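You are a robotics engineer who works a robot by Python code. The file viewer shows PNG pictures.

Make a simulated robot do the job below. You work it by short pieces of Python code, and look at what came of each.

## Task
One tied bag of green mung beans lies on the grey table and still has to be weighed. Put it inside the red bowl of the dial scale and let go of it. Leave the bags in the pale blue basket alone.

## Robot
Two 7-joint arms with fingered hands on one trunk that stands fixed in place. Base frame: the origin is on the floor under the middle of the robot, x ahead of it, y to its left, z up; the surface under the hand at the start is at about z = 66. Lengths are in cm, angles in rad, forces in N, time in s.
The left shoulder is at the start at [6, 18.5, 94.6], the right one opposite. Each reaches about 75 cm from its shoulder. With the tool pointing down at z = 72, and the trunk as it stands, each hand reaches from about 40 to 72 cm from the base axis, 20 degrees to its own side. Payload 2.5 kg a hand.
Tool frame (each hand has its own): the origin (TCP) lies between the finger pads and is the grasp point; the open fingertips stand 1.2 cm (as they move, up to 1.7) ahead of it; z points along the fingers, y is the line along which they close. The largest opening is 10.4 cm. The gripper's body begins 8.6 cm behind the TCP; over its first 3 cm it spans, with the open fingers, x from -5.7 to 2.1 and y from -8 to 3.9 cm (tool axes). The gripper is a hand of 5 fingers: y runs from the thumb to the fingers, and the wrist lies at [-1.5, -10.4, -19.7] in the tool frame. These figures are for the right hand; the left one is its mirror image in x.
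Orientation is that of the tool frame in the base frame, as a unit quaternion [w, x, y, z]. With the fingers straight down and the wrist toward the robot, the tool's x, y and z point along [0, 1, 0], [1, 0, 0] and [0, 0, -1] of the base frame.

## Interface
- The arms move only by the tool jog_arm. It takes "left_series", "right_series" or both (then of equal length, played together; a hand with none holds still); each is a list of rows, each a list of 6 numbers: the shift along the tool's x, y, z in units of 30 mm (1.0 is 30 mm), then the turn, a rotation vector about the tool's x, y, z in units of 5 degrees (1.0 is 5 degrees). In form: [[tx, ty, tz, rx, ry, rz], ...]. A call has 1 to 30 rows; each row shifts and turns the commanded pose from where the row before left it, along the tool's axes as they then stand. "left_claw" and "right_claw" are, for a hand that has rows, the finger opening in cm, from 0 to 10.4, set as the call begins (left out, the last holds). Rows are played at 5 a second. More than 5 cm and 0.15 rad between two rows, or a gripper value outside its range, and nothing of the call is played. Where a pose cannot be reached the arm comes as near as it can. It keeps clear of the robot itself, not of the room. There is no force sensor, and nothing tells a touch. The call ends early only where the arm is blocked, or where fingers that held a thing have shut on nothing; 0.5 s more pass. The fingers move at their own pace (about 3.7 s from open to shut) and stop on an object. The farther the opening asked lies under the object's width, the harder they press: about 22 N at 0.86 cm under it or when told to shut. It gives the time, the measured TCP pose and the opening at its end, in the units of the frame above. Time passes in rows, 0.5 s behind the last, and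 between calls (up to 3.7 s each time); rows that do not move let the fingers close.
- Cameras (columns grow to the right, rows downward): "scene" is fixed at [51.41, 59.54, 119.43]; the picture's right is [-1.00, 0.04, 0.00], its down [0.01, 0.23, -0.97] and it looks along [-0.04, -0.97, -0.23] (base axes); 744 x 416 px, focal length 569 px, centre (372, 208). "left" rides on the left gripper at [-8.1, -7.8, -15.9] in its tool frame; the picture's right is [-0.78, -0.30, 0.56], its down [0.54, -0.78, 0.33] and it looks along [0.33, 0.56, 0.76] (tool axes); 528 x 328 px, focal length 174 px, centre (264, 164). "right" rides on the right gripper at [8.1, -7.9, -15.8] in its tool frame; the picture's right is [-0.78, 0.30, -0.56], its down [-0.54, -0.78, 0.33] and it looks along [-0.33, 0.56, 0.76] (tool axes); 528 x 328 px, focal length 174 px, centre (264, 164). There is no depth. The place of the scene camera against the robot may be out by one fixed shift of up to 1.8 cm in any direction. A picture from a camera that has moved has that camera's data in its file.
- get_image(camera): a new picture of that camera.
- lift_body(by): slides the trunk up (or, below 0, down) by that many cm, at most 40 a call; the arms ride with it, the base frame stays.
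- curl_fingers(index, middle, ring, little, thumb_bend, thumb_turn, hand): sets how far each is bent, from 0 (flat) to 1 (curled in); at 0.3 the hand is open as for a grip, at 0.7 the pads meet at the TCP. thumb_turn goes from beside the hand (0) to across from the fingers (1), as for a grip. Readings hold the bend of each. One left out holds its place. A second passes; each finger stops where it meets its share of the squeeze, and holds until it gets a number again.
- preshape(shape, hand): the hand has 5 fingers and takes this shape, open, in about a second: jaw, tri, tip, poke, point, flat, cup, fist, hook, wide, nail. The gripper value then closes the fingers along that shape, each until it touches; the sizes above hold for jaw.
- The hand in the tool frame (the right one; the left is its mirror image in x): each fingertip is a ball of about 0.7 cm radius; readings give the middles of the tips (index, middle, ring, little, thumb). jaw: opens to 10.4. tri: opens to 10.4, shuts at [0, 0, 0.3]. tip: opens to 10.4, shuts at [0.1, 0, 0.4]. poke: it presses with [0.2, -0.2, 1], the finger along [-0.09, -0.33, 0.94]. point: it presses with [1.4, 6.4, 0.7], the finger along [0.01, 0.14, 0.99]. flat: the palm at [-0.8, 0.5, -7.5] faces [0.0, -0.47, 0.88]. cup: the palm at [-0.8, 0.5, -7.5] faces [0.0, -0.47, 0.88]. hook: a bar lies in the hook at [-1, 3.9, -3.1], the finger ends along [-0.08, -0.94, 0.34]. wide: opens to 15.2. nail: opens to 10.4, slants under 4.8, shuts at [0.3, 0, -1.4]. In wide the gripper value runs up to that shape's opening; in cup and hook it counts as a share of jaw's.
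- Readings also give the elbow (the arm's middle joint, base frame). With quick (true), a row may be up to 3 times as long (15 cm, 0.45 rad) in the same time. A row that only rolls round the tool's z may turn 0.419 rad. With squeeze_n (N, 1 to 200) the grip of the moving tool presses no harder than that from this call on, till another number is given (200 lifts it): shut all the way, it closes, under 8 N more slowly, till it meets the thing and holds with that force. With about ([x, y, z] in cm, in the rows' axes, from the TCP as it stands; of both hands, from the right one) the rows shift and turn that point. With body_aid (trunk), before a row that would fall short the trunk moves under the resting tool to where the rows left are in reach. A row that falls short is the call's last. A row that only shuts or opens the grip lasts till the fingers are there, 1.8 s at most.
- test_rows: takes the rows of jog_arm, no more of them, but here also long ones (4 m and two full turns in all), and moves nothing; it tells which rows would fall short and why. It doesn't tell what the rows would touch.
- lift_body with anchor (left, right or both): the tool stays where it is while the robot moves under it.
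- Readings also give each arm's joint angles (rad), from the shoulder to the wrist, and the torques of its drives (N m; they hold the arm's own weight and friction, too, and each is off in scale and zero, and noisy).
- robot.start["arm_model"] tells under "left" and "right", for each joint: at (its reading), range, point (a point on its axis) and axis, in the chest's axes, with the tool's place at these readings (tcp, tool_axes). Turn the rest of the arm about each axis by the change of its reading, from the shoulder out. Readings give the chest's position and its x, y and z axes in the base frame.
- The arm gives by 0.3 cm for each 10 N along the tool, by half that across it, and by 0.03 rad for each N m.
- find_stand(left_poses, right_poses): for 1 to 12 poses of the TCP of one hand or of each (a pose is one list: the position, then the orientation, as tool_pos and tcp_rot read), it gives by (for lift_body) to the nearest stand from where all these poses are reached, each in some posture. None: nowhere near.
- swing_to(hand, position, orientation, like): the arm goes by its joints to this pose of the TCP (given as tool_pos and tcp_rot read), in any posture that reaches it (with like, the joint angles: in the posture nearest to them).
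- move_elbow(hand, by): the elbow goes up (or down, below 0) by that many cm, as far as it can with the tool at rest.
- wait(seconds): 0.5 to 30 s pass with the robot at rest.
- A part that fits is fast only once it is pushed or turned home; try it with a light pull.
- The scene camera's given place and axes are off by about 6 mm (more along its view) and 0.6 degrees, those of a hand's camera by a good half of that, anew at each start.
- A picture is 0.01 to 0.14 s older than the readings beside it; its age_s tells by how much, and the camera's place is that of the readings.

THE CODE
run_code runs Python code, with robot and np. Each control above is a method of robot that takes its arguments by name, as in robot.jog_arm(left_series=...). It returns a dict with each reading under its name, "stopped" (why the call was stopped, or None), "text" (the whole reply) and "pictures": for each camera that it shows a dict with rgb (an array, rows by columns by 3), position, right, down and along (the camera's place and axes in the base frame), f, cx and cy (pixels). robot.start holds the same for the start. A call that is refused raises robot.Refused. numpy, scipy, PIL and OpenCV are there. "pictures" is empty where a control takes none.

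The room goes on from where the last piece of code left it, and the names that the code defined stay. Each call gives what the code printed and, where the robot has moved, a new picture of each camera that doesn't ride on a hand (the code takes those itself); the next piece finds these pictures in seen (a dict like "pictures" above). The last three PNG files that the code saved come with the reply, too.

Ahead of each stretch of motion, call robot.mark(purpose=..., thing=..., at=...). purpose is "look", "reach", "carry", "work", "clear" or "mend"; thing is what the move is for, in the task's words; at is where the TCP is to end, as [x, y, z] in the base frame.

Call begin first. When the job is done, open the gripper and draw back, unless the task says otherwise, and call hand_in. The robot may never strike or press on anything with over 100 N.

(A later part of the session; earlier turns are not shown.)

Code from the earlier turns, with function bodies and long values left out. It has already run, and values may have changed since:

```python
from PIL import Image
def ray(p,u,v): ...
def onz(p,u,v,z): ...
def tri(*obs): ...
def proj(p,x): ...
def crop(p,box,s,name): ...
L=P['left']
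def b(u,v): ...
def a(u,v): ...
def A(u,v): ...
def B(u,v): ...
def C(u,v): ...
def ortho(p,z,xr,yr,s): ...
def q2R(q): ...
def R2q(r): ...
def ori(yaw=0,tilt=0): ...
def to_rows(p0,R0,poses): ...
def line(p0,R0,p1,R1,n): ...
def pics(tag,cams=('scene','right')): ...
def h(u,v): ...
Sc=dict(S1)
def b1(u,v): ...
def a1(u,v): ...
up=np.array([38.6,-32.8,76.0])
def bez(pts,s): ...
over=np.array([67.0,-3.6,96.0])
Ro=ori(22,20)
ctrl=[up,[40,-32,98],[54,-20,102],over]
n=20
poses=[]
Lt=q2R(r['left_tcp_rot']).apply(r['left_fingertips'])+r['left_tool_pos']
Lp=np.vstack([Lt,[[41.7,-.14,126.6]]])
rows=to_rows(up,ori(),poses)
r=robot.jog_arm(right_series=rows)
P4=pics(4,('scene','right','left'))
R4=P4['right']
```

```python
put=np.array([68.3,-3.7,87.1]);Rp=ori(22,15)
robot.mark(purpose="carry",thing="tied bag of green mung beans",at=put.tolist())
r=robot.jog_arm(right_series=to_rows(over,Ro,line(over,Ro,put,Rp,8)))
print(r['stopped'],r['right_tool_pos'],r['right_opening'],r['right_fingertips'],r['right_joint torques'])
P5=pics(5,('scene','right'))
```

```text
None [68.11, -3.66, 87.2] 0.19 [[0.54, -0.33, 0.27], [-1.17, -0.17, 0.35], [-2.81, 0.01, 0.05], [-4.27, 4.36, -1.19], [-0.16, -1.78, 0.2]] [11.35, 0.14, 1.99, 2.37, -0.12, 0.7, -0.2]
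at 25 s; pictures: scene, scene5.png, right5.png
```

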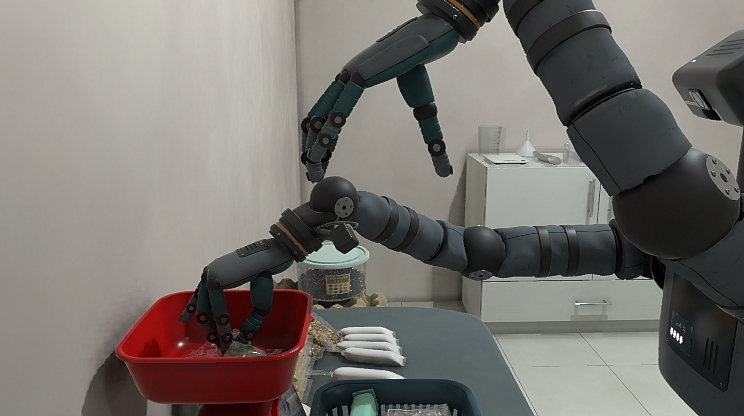

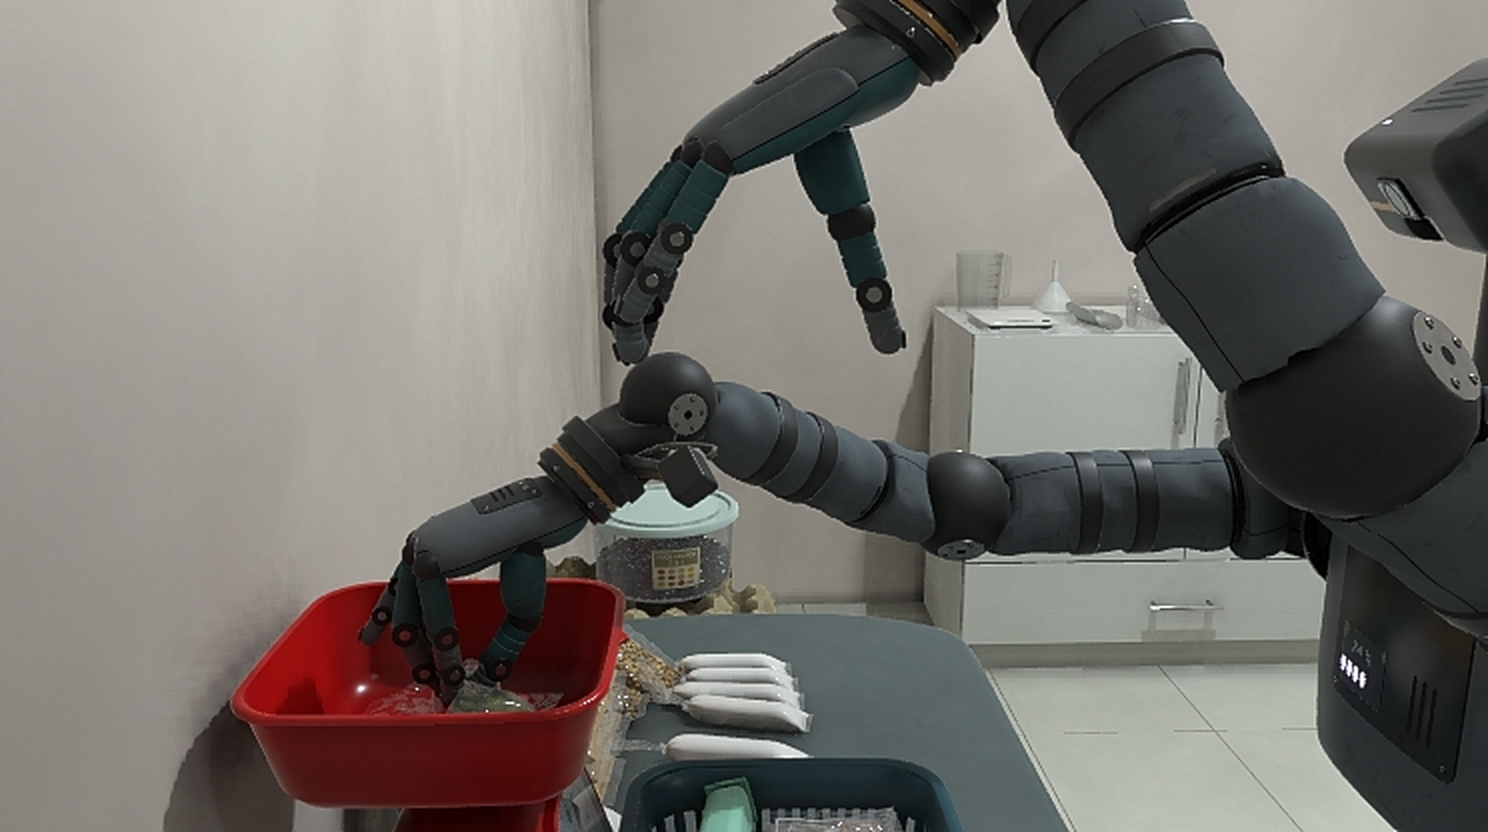

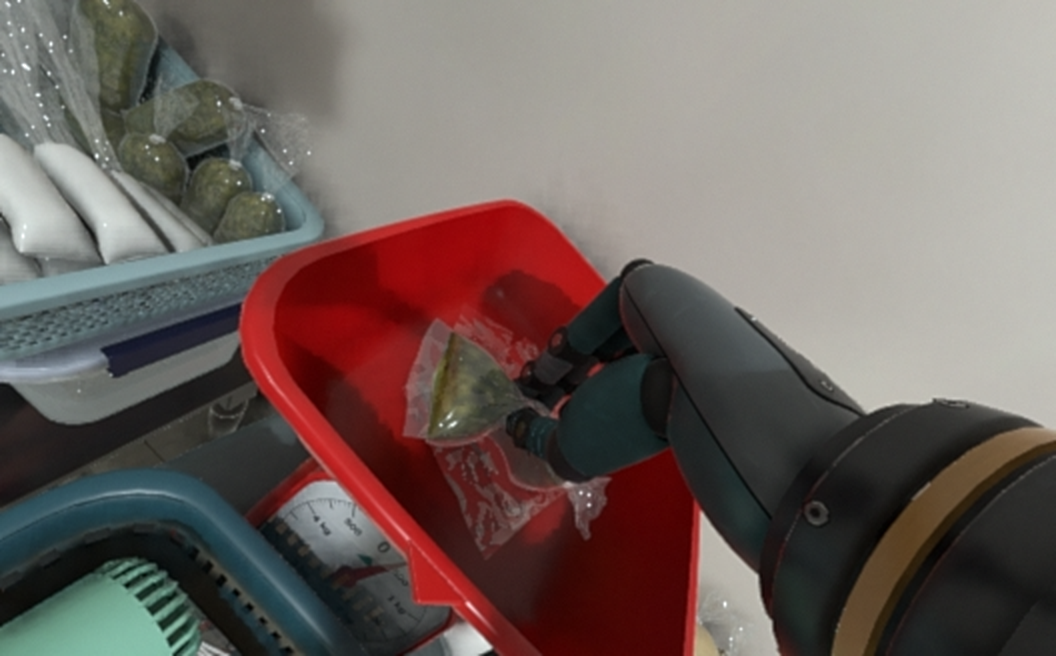

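```python
L5=robot.get_image(camera='left')['pictures']['left']
crop(L5,(270,60,420,190),7,'c.png')
crop(P5['right'],(110,140,330,328),5,'b.png')
crop(R4,(100,230,230,328),8,'a.png')
print(tri((R4,*h(417,568)),(P5['right'],*h(485,555))),tri((L,*C(650,557)),(P5['right'],*h(485,555))))
```

```text
(array([61.15, -6.46, 86.51]), [0.12, 0.12]) (array([62.45, -7.73, 83.64]), [0.03, 0.03])
at 28 s; pictures: c.png, b.png, a.png
```

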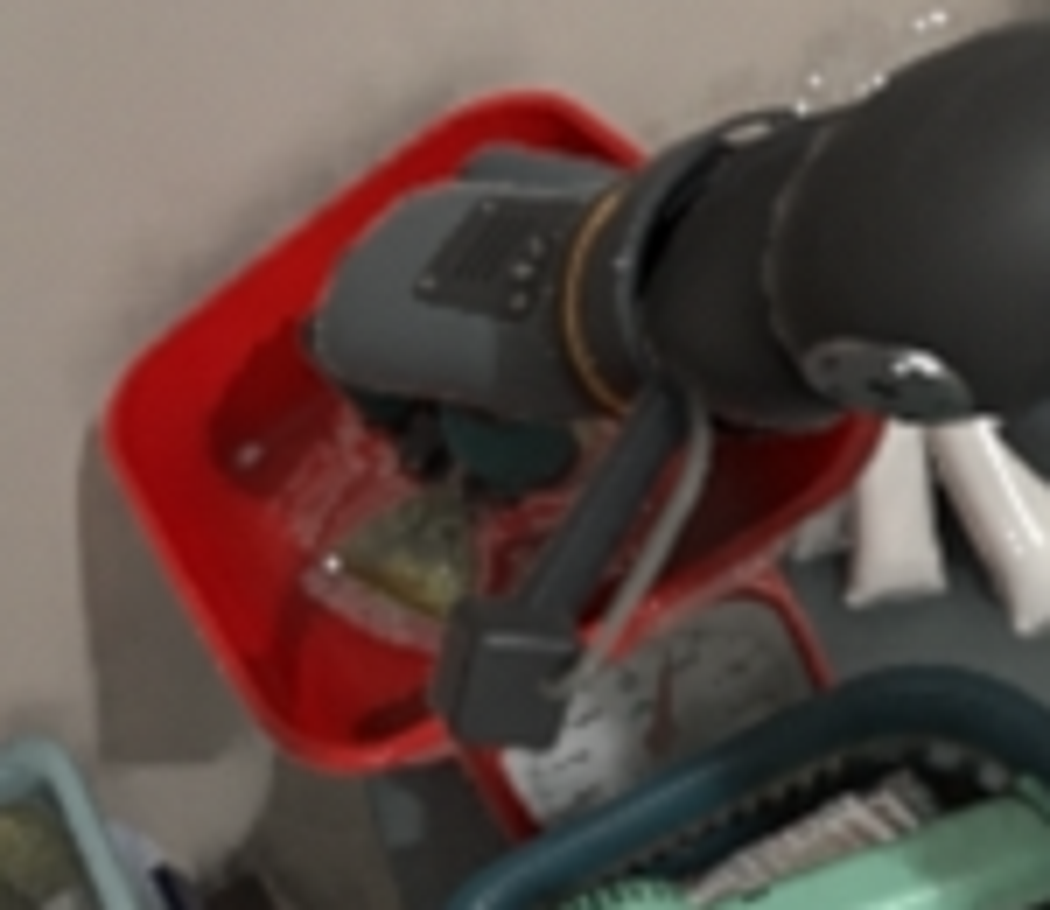

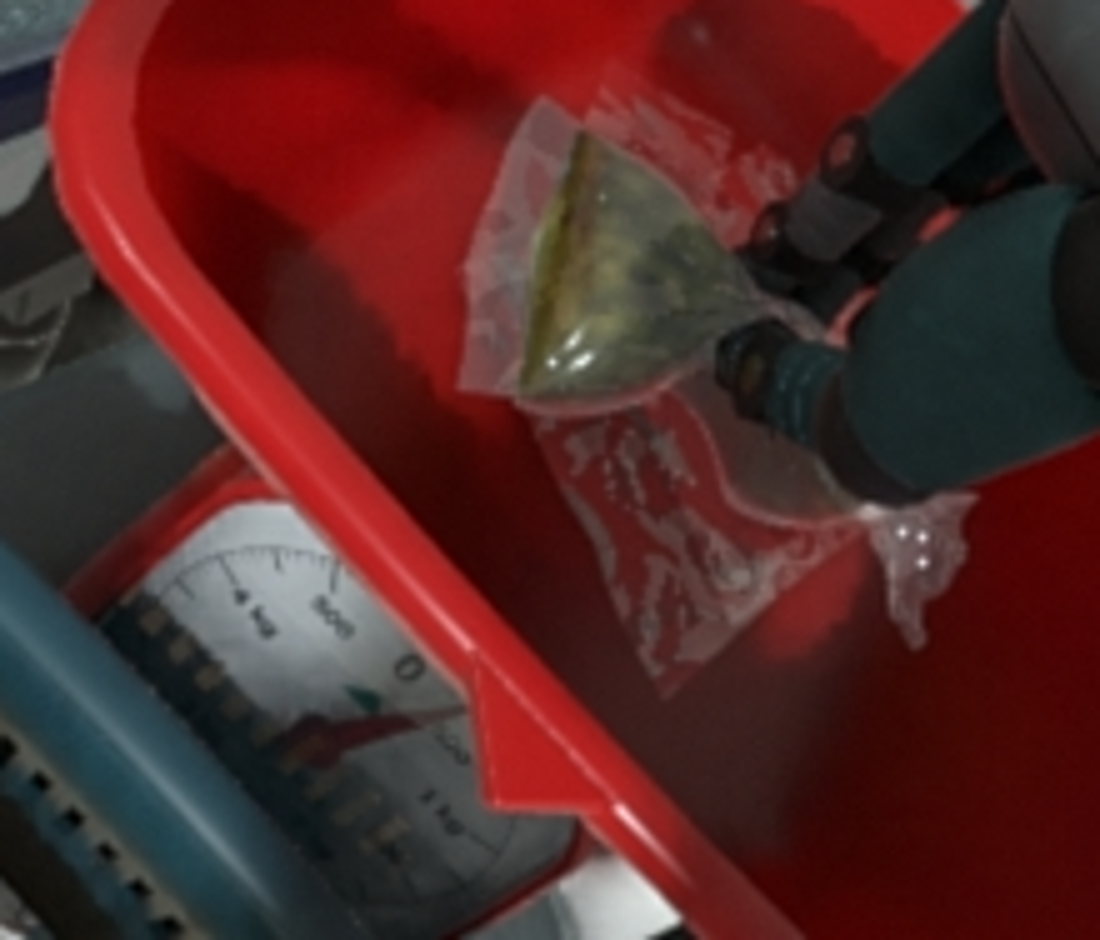

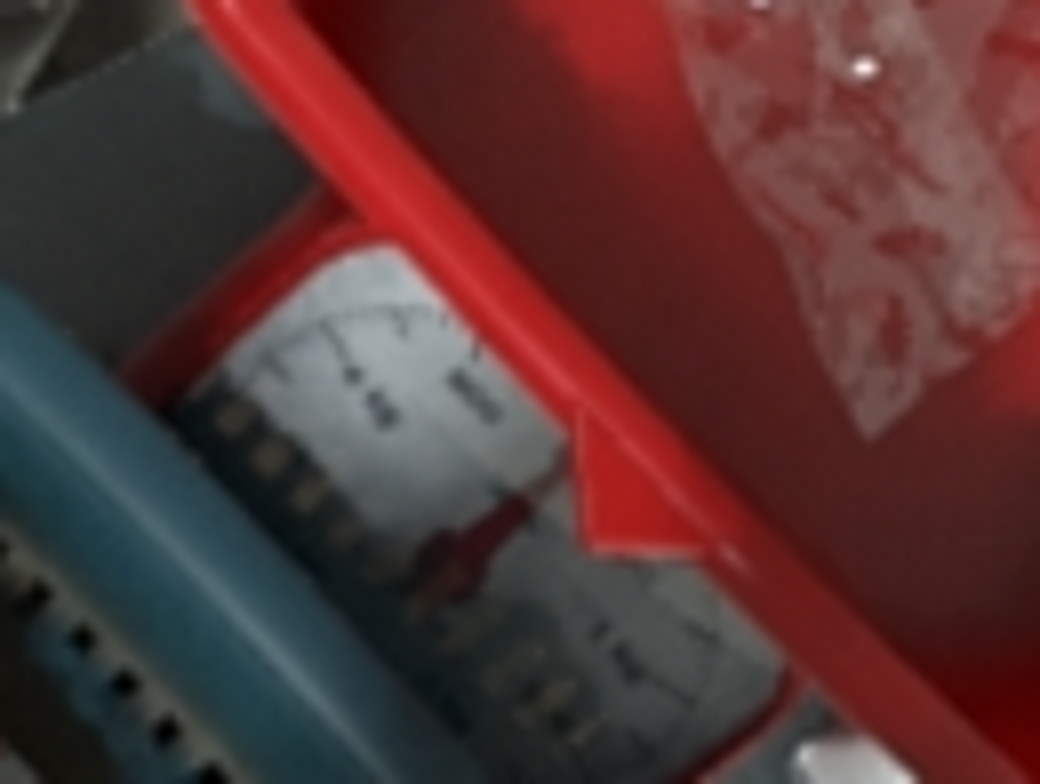

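```python
away=np.array([53,-20,102.0])
robot.mark(purpose="clear",thing="tied bag of green mung beans",at=away.tolist())
r=robot.jog_arm(right_series=[[0]*6],right_claw=7.6)
print(r['stopped'],r['right_tool_pos'],r['right_opening'],r['right_fingertips'])
P6=pics(6,('right',))
crop(P6['right'],(110,140,330,328),5,'b.png')
```

```text
None [68.12, -3.68, 87.0] 7.69 [[0.59, 4.49, 0.4], [-1.09, 4.5, 0.35], [-2.71, 4.48, -0.02], [-4.25, 4.32, -1.3], [0.02, -4.62, 0.3]]
at 30 s; pictures: scene, right6.png, b.png
```

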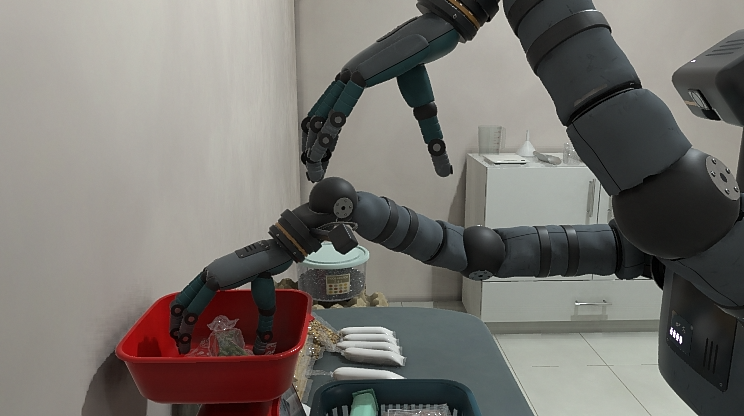

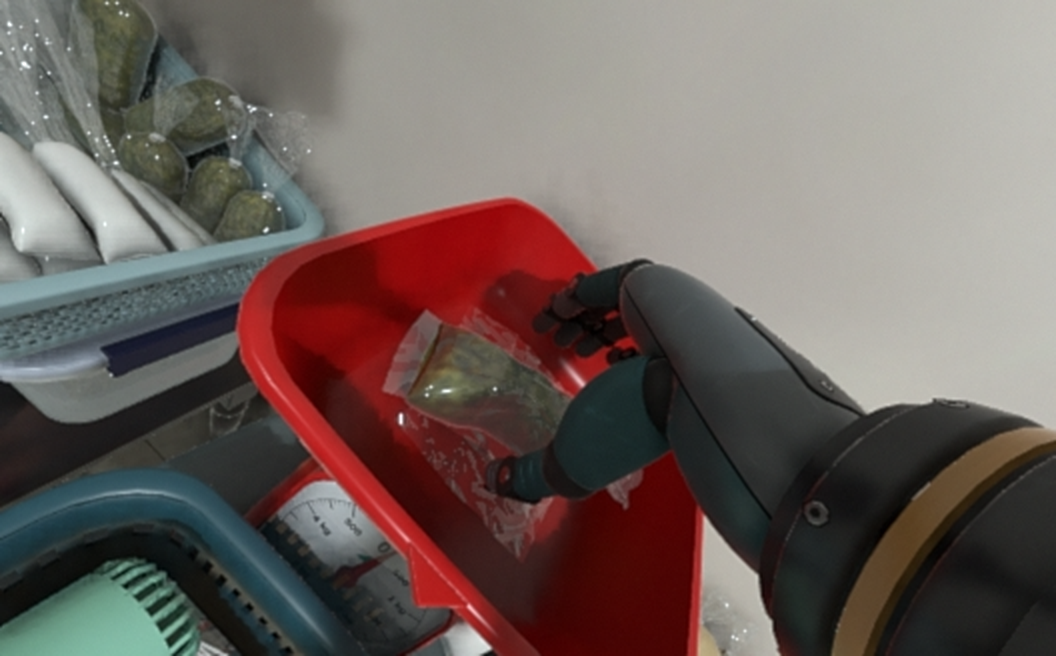

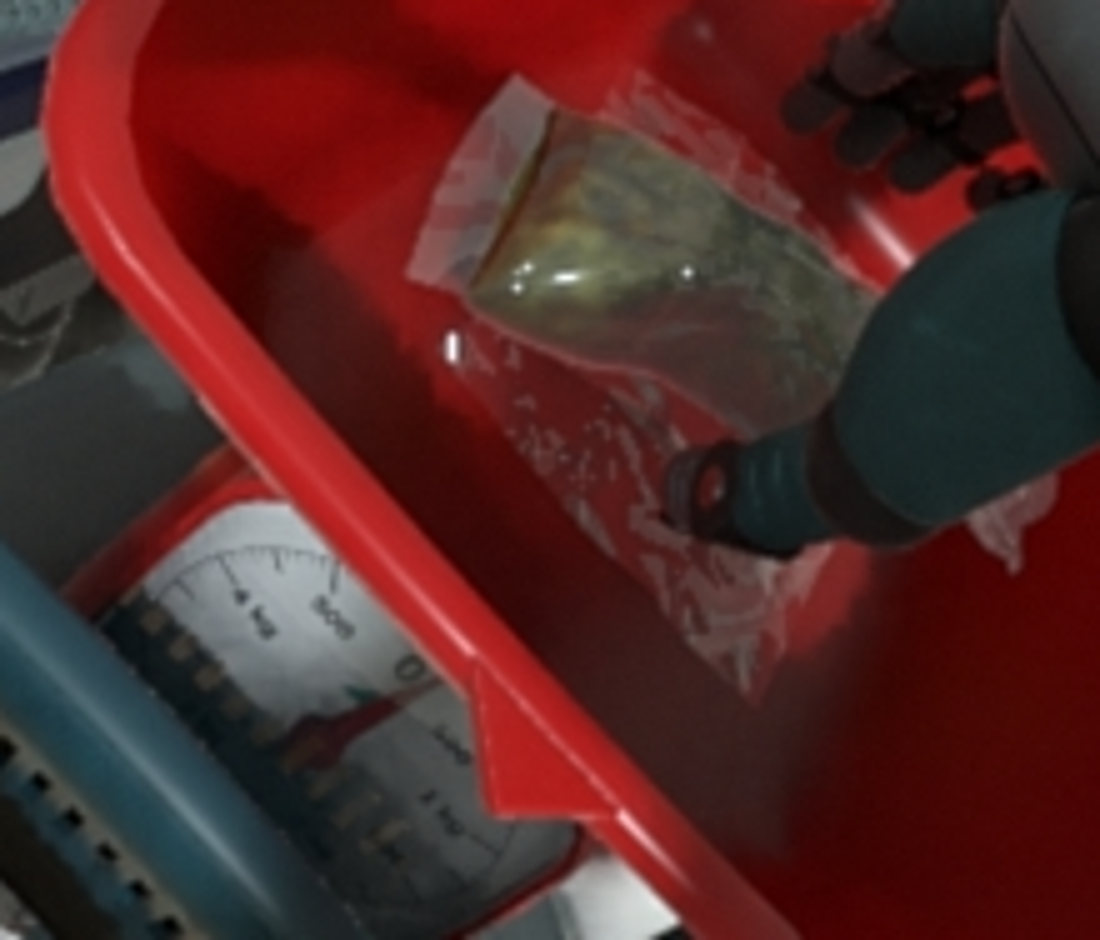

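```python
ctrl=[put,[67.3,-4,98],[64,-7,100],away]
n=14;poses=[]
for i in range(1,n+1):
    s=.5-.5*np.cos(np.pi*i/n)
    poses.append((bez(ctrl,s),ori(22-12*s*s,15+5*np.sin(np.pi*s)-3*s)))
for p,Rk in poses: print(p.round(1),(p+Rk.apply([0,-4.62,.3])).round(1),np.linalg.norm(Lp-(p+Rk.apply([8.1,-7.9,-15.8])),axis=1).min().round(1))
rows=to_rows(put,Rp,poses)
t=robot.test_rows(right_series=rows)['text'];print(t)
if t.startswith('every row is in reach'):
    r=robot.jog_arm(right_series=rows)
    print(r['stopped'],r['right_tool_pos'],r['right_opening'])
    P7=pics(7,('right','left'))
    crop(P7['left'],(270,60,420,190),7,'c.png')
```

```text
[68.3 -3.7 87.5] [64.2 -5.4 86. ] 12.4
[68.1 -3.8 88.7] [64.1 -5.4 87.1] 11.7
[67.9 -3.9 90.4] [63.8 -5.5 88.8] 10.8
[67.5 -4.2 92.4] [63.4 -5.8 90.7] 10.1
[66.8 -4.8 94.4] [62.8 -6.3 92.7] 9.9
[65.8 -5.7 96.3] [61.8 -7.2 94.5] 10.5
[64.4 -7.1 97.9] [60.3 -8.5 96.1] 12.0
[62.7 -8.9 99.1] [ 58.5 -10.2  97.4] 13.8
[ 60.6 -11.2 100.1] [ 56.4 -12.4  98.5] 15.2
[ 58.4 -13.7 100.8] [ 54.2 -14.7  99.3] 15.6
[ 56.3 -16.1 101.3] [ 52.  -17.   99.9] 15.9
[ 54.6 -18.1 101.7] [ 50.2 -19.  100.4] 16.6
[ 53.4 -19.5 101.9] [ 49.  -20.3 100.7] 17.3
[ 53. -20. 102.] [ 48.6 -20.8 100.7] 17.5
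every row is in reach
right fingertips at the last pose, as now bent (base frame): [[57.1, -18.5, 102.5], [57.4, -20.2, 102.5], [57.6, -21.8, 102.9], [57.4, -23.3, 104.2], [48.4, -20.7, 100.7]]
None [52.94, -20.06, 101.99] 7.62
at 37 s; pictures: scene, right7.png, left7.png, c.png
```

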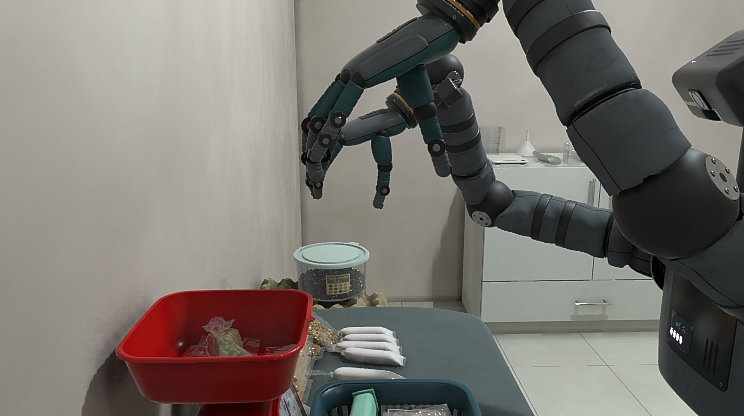

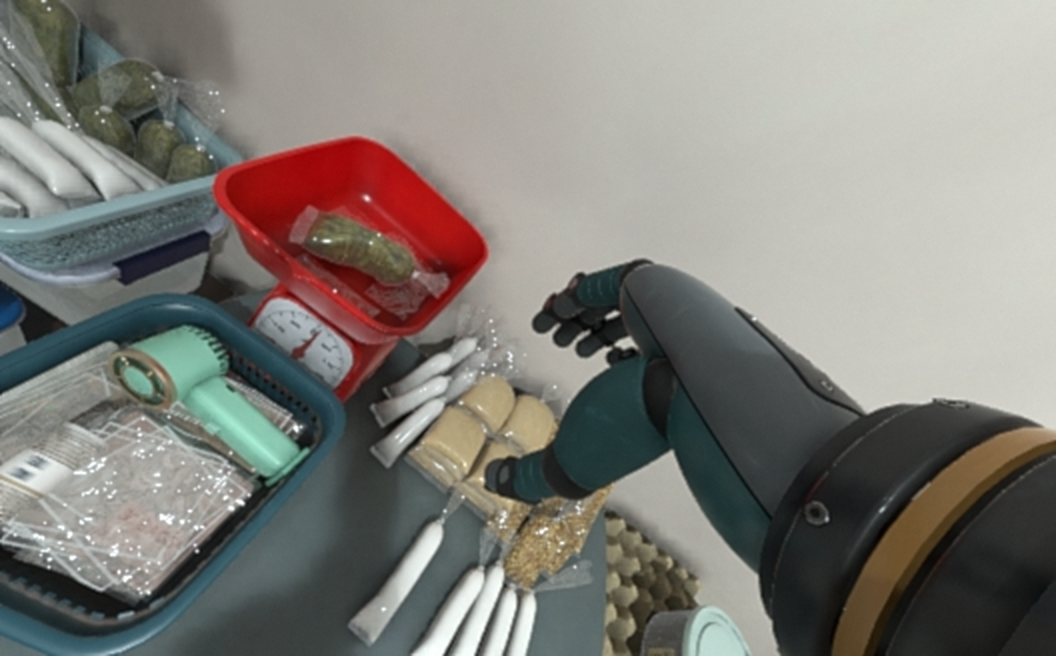

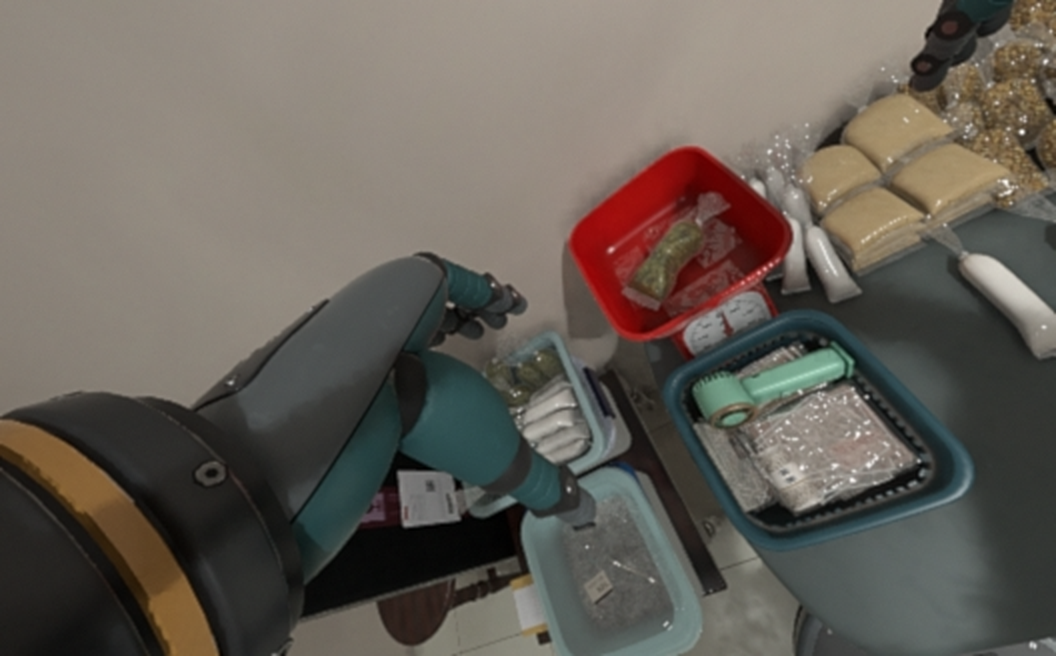

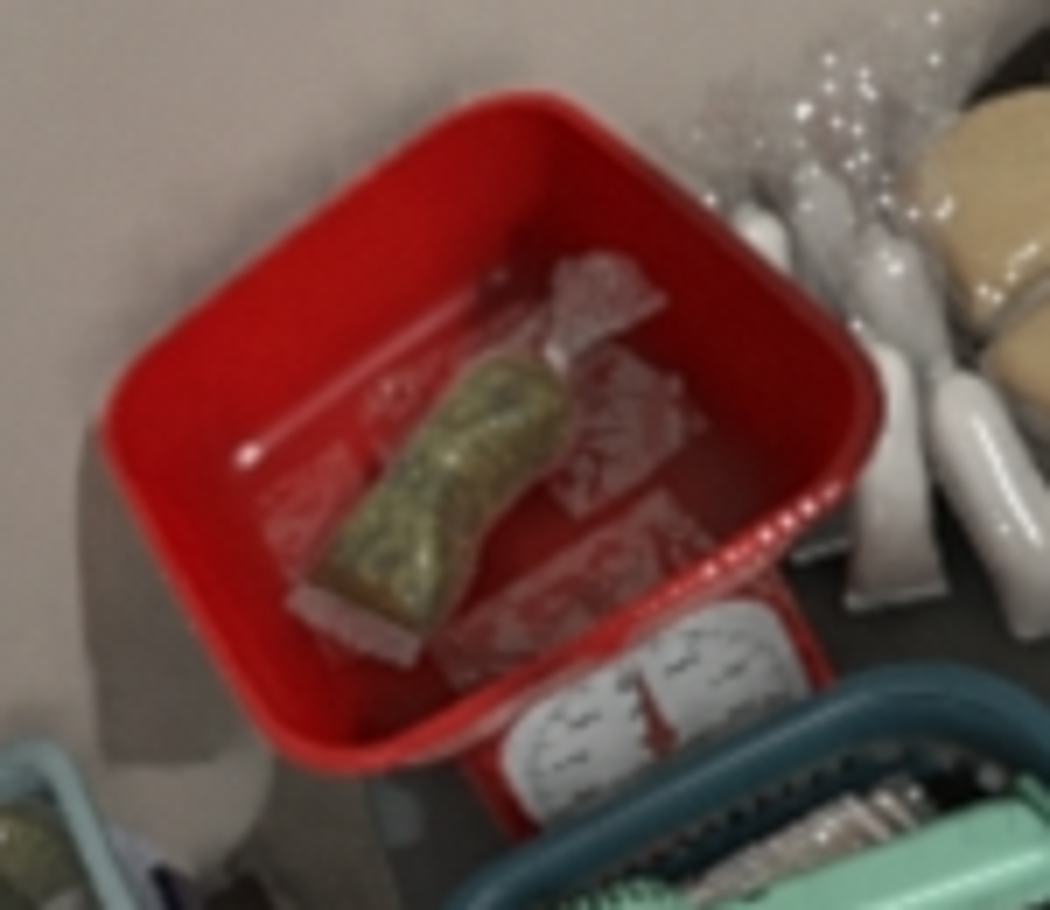

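Request:
hand_in()

```text
Handed in.
```

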